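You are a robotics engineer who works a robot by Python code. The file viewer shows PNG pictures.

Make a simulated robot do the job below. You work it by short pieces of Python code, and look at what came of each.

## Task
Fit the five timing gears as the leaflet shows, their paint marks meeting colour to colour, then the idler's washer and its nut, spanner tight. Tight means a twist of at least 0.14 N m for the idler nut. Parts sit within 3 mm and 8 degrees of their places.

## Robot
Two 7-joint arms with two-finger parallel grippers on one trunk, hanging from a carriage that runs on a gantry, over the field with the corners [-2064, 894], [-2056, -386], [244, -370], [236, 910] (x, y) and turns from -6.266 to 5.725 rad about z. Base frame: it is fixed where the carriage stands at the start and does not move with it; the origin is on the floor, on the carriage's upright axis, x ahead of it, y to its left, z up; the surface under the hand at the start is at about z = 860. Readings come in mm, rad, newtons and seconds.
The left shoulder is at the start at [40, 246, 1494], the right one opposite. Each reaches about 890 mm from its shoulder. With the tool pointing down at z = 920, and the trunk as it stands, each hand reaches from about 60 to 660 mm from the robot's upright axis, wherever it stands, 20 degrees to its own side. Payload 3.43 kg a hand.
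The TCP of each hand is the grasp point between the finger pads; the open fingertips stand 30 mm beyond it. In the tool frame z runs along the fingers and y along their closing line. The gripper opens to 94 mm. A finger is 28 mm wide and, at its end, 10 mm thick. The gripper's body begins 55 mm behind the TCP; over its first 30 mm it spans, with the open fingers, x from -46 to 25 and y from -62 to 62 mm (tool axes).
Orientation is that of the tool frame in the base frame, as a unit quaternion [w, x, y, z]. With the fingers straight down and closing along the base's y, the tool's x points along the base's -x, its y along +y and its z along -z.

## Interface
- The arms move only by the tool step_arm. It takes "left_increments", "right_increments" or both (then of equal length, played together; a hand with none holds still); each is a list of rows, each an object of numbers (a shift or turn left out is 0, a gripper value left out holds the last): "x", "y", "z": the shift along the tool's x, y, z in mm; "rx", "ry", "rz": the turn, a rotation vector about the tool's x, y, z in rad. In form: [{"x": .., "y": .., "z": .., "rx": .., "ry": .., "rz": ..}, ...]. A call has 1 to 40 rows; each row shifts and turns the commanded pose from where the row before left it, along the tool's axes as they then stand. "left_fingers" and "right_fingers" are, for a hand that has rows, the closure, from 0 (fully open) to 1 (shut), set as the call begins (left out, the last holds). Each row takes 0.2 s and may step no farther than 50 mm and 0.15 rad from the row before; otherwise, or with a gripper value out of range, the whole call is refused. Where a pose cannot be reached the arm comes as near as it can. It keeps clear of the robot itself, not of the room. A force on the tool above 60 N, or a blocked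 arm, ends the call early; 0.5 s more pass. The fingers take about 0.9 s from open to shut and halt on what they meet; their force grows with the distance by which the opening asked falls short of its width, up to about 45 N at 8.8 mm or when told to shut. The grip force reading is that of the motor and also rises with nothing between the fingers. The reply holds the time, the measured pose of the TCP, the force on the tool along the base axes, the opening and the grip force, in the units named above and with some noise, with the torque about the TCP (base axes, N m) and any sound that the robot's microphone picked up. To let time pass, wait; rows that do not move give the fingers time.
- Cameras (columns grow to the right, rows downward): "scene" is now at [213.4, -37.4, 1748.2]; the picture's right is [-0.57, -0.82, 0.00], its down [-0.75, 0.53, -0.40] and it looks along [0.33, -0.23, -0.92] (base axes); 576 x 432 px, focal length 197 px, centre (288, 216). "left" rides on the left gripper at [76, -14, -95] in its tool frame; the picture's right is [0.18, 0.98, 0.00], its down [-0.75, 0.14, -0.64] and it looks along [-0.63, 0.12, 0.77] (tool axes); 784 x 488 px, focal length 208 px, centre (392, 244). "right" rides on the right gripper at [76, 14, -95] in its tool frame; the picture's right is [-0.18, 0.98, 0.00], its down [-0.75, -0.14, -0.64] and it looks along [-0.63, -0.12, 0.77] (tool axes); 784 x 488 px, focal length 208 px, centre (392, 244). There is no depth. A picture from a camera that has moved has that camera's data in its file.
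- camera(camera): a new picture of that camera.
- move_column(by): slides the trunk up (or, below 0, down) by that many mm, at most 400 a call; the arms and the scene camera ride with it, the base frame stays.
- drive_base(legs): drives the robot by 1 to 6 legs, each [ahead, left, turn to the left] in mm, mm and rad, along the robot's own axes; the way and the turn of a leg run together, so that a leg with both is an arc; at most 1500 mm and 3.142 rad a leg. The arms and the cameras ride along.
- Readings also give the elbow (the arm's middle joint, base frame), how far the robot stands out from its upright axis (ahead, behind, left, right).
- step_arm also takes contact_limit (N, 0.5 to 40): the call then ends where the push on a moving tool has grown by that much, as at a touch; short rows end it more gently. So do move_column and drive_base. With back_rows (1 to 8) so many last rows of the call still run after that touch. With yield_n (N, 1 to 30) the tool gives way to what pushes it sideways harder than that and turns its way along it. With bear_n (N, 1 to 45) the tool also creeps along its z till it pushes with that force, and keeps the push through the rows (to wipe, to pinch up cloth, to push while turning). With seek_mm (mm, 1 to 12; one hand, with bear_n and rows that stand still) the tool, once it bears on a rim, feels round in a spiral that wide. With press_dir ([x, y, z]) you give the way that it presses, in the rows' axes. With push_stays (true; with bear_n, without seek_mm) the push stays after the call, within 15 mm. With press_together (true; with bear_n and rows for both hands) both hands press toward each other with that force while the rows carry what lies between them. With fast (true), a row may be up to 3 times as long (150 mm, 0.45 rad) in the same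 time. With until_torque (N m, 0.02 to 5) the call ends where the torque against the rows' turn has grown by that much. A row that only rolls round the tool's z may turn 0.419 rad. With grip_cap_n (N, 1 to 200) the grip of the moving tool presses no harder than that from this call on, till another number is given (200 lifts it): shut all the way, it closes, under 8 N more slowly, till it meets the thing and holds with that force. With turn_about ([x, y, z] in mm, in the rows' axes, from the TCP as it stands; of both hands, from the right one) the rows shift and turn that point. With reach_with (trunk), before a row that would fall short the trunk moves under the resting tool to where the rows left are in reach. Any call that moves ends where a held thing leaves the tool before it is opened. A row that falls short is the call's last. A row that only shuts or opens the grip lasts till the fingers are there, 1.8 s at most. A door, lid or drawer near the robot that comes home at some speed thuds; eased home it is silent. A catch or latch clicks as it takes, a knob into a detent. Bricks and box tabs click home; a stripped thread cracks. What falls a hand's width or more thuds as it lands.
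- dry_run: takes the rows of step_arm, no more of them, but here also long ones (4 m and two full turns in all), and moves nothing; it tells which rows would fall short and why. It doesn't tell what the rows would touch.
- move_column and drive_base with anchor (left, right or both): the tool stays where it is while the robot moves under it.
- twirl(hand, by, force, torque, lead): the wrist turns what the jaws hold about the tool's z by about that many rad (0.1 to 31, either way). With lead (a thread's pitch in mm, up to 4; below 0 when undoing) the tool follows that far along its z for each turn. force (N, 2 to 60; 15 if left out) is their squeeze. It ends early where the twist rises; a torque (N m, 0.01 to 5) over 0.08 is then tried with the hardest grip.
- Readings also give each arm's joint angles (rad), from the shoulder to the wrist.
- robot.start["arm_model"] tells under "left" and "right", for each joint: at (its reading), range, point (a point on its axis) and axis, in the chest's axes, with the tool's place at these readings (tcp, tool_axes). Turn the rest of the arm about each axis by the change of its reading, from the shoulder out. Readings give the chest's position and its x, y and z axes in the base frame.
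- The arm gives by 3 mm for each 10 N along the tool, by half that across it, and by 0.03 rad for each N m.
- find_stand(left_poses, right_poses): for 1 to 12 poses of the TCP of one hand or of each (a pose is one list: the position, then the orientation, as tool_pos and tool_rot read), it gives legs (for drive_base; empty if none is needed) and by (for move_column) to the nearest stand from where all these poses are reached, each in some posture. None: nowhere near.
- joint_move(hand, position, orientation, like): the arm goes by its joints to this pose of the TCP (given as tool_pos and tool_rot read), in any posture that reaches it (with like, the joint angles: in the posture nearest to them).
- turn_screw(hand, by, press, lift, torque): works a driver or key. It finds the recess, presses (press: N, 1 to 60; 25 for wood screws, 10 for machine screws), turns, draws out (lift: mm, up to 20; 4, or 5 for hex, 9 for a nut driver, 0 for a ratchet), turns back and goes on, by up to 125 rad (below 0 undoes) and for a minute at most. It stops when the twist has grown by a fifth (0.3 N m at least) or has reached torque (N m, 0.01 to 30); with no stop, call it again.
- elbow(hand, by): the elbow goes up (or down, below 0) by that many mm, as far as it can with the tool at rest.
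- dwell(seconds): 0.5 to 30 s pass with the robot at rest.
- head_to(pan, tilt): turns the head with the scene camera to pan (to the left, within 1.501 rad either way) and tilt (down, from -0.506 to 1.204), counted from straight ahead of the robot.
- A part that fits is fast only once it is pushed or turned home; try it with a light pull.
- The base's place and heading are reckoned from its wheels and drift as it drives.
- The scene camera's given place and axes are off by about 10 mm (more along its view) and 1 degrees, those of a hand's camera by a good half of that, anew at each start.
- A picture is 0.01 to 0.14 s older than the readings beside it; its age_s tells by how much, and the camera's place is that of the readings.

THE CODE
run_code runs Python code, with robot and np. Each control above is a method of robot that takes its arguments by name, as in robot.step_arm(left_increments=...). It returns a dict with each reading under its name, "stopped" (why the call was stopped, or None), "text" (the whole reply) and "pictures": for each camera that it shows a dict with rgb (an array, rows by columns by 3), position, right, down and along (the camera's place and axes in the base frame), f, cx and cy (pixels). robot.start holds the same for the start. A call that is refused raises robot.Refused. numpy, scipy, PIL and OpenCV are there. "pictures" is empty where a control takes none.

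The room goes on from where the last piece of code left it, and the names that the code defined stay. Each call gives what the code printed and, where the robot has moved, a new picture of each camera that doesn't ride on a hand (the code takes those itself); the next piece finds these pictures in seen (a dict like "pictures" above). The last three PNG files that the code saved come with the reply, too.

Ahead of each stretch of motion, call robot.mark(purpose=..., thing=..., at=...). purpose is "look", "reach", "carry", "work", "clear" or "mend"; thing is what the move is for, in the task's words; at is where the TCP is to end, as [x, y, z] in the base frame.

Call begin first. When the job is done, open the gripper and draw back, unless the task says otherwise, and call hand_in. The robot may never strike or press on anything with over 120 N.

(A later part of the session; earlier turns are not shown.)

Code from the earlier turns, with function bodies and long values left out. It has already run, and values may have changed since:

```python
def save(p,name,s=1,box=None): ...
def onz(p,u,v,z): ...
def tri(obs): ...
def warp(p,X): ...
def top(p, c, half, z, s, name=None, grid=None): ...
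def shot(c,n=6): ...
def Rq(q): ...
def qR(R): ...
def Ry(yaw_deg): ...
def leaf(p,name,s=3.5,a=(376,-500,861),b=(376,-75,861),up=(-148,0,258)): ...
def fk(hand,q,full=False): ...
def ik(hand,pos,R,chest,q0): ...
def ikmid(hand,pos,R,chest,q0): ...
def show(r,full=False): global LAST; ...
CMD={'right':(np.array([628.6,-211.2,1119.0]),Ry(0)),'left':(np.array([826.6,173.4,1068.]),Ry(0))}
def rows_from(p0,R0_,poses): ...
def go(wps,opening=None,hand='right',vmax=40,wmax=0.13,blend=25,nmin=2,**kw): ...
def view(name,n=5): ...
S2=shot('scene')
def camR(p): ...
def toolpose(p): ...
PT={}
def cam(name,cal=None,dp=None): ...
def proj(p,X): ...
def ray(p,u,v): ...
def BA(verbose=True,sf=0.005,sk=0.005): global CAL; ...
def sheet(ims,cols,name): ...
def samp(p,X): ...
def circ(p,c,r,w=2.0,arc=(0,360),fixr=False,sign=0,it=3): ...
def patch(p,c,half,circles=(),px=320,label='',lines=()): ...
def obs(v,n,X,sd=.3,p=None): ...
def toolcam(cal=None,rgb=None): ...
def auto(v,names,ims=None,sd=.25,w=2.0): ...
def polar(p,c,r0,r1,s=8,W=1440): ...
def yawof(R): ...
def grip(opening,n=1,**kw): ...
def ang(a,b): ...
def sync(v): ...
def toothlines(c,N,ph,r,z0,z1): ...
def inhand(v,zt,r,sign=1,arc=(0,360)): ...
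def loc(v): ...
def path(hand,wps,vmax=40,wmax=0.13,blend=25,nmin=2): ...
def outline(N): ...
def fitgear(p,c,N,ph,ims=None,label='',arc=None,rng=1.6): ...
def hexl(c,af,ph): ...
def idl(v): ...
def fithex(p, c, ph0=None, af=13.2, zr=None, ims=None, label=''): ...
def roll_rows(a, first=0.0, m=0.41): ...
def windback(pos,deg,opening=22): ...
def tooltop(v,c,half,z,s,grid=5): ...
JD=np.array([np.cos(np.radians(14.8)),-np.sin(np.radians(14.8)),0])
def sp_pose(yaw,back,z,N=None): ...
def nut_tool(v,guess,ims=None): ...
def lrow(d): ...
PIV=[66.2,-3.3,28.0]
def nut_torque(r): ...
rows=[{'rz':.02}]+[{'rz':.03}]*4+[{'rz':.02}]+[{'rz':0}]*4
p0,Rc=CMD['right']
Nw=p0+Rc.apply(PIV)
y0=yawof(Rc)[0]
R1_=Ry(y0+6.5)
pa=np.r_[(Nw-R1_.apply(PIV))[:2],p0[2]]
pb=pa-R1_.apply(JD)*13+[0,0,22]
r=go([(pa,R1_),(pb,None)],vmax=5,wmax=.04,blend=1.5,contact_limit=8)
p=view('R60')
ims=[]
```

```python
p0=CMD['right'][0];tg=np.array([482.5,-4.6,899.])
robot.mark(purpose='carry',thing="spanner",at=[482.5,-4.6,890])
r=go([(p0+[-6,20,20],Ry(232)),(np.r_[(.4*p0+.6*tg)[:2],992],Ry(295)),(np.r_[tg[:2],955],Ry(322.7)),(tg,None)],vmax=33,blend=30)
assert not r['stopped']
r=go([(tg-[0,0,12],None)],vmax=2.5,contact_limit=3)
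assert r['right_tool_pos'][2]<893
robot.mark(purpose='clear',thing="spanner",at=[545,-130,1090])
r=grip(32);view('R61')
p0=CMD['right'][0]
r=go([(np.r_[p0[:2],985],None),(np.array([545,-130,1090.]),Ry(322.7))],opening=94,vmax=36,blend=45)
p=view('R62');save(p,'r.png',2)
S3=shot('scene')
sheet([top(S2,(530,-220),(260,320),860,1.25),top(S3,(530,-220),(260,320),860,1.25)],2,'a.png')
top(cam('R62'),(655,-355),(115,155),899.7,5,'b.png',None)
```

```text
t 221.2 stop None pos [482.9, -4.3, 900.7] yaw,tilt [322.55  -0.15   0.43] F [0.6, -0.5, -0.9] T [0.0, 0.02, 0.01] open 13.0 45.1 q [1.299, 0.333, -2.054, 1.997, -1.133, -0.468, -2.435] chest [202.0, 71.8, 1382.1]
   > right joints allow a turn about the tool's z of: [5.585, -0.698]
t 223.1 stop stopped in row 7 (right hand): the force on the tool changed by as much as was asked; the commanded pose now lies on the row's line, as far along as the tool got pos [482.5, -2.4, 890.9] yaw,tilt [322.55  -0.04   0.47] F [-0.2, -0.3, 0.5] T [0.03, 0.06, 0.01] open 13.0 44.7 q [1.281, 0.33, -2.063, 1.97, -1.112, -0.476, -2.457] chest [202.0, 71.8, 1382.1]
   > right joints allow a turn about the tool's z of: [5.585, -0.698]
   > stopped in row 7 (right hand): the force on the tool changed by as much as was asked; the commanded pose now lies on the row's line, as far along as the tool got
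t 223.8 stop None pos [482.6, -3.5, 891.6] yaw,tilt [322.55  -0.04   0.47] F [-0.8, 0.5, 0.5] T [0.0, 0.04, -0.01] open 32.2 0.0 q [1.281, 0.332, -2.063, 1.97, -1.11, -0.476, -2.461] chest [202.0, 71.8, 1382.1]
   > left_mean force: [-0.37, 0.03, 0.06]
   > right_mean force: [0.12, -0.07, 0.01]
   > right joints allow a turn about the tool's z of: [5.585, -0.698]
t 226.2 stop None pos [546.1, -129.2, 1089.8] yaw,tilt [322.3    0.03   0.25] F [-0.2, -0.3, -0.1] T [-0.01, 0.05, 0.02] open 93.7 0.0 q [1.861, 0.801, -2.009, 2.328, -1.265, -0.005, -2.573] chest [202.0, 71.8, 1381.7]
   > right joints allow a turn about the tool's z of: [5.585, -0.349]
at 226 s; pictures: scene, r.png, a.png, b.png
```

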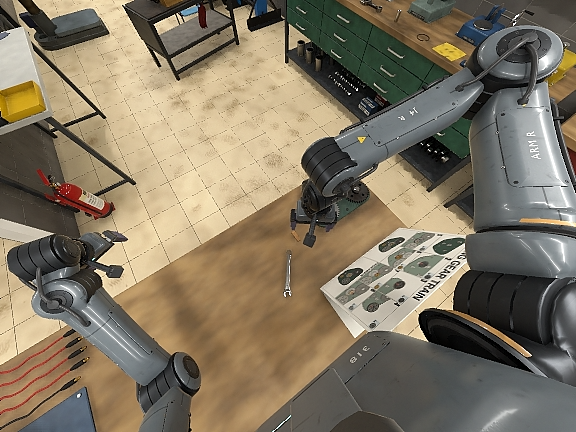

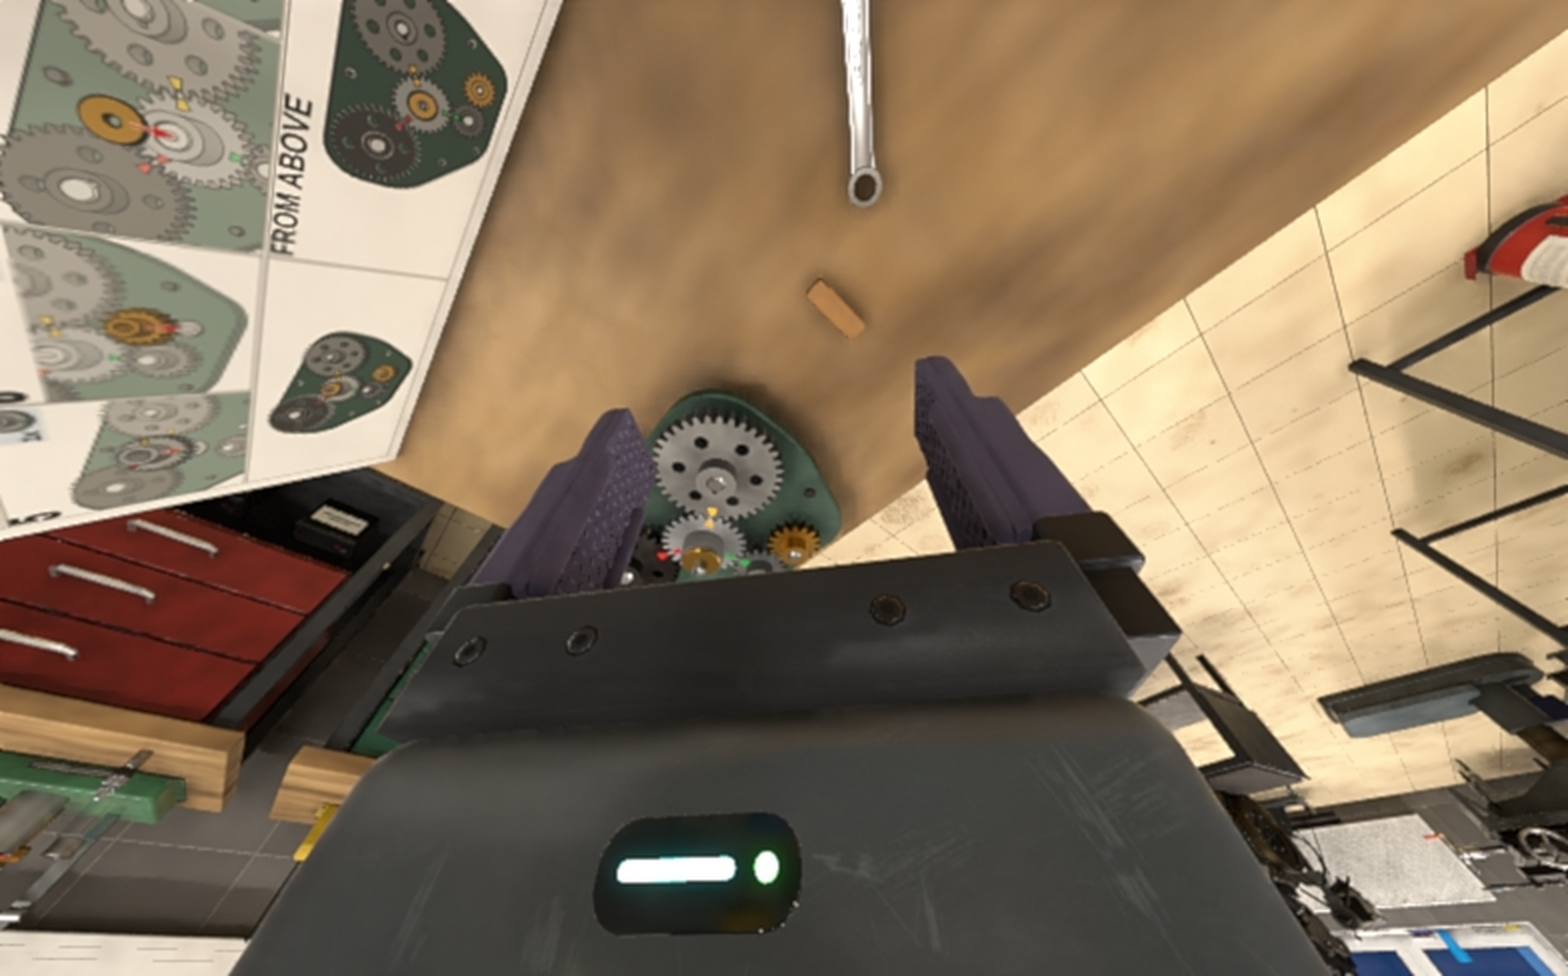

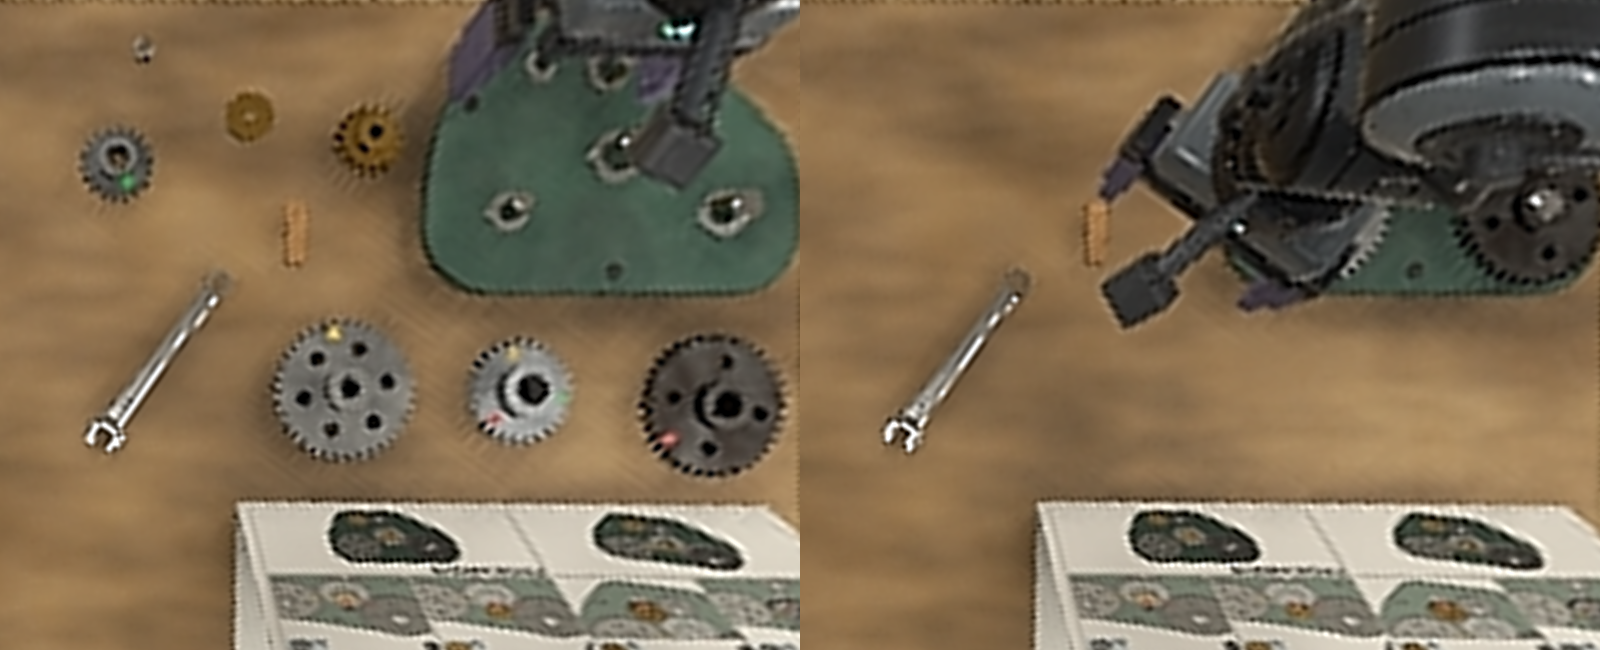

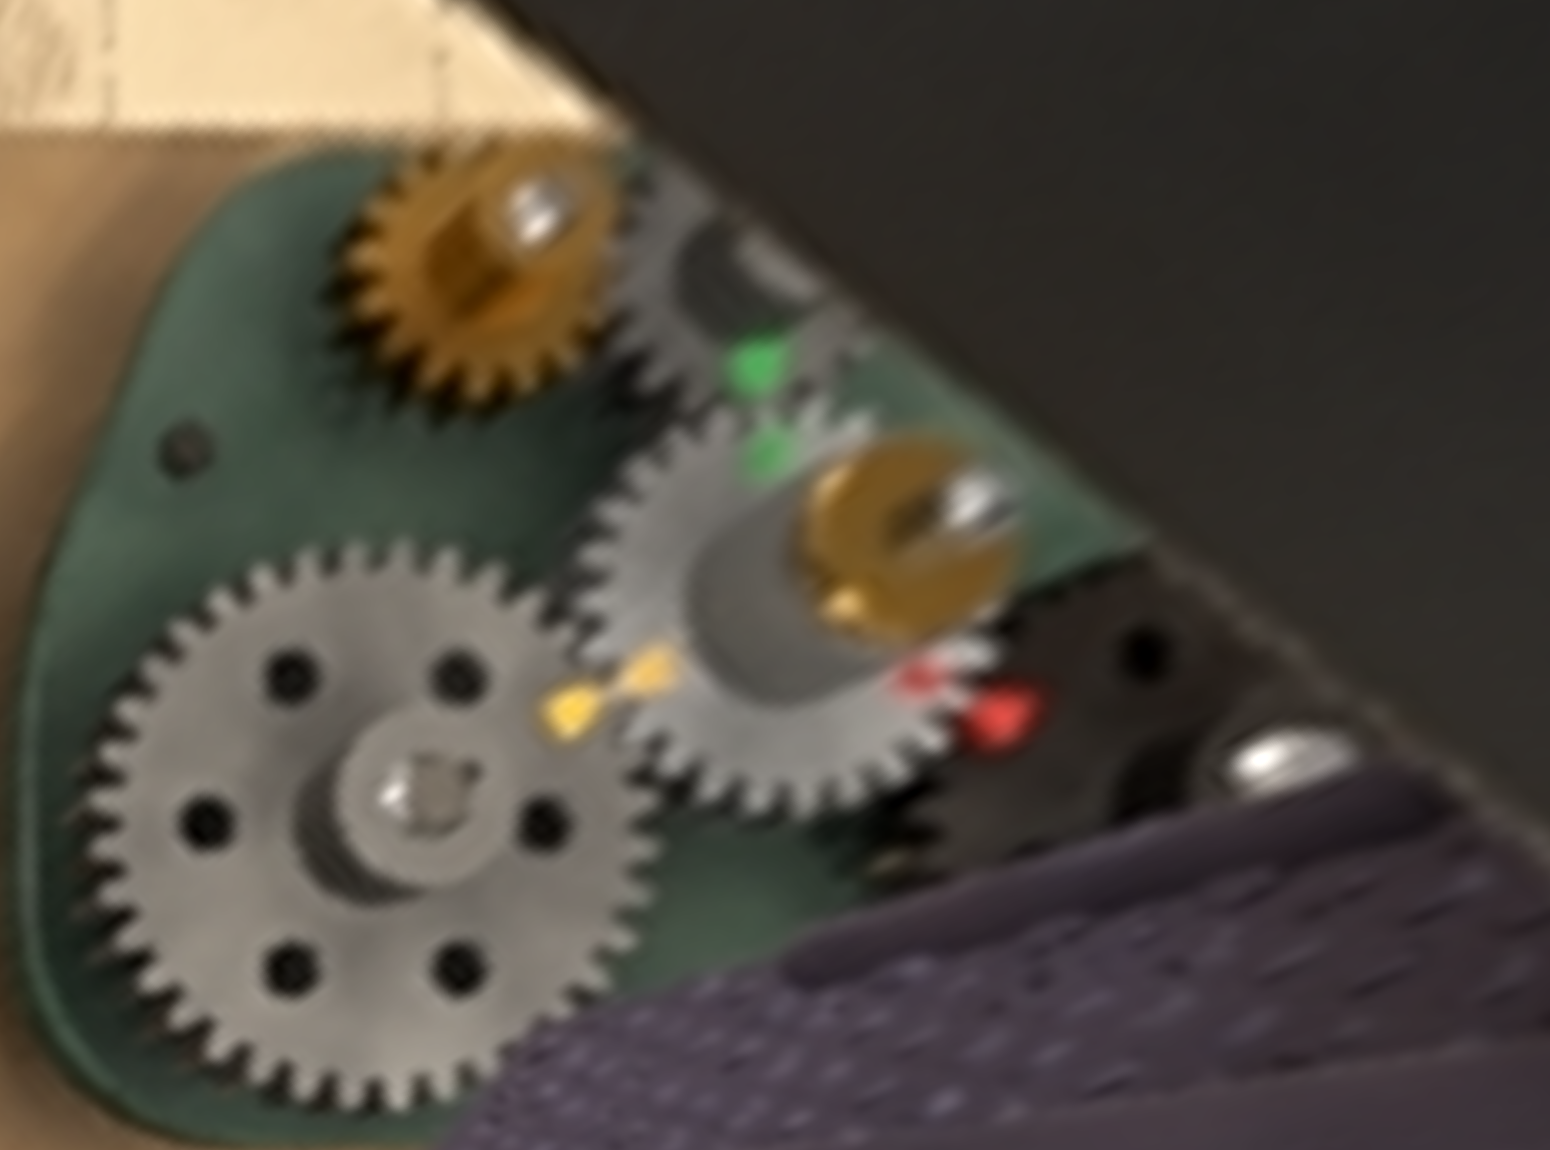

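Request:
hand_in()

```text
Handed in.
```

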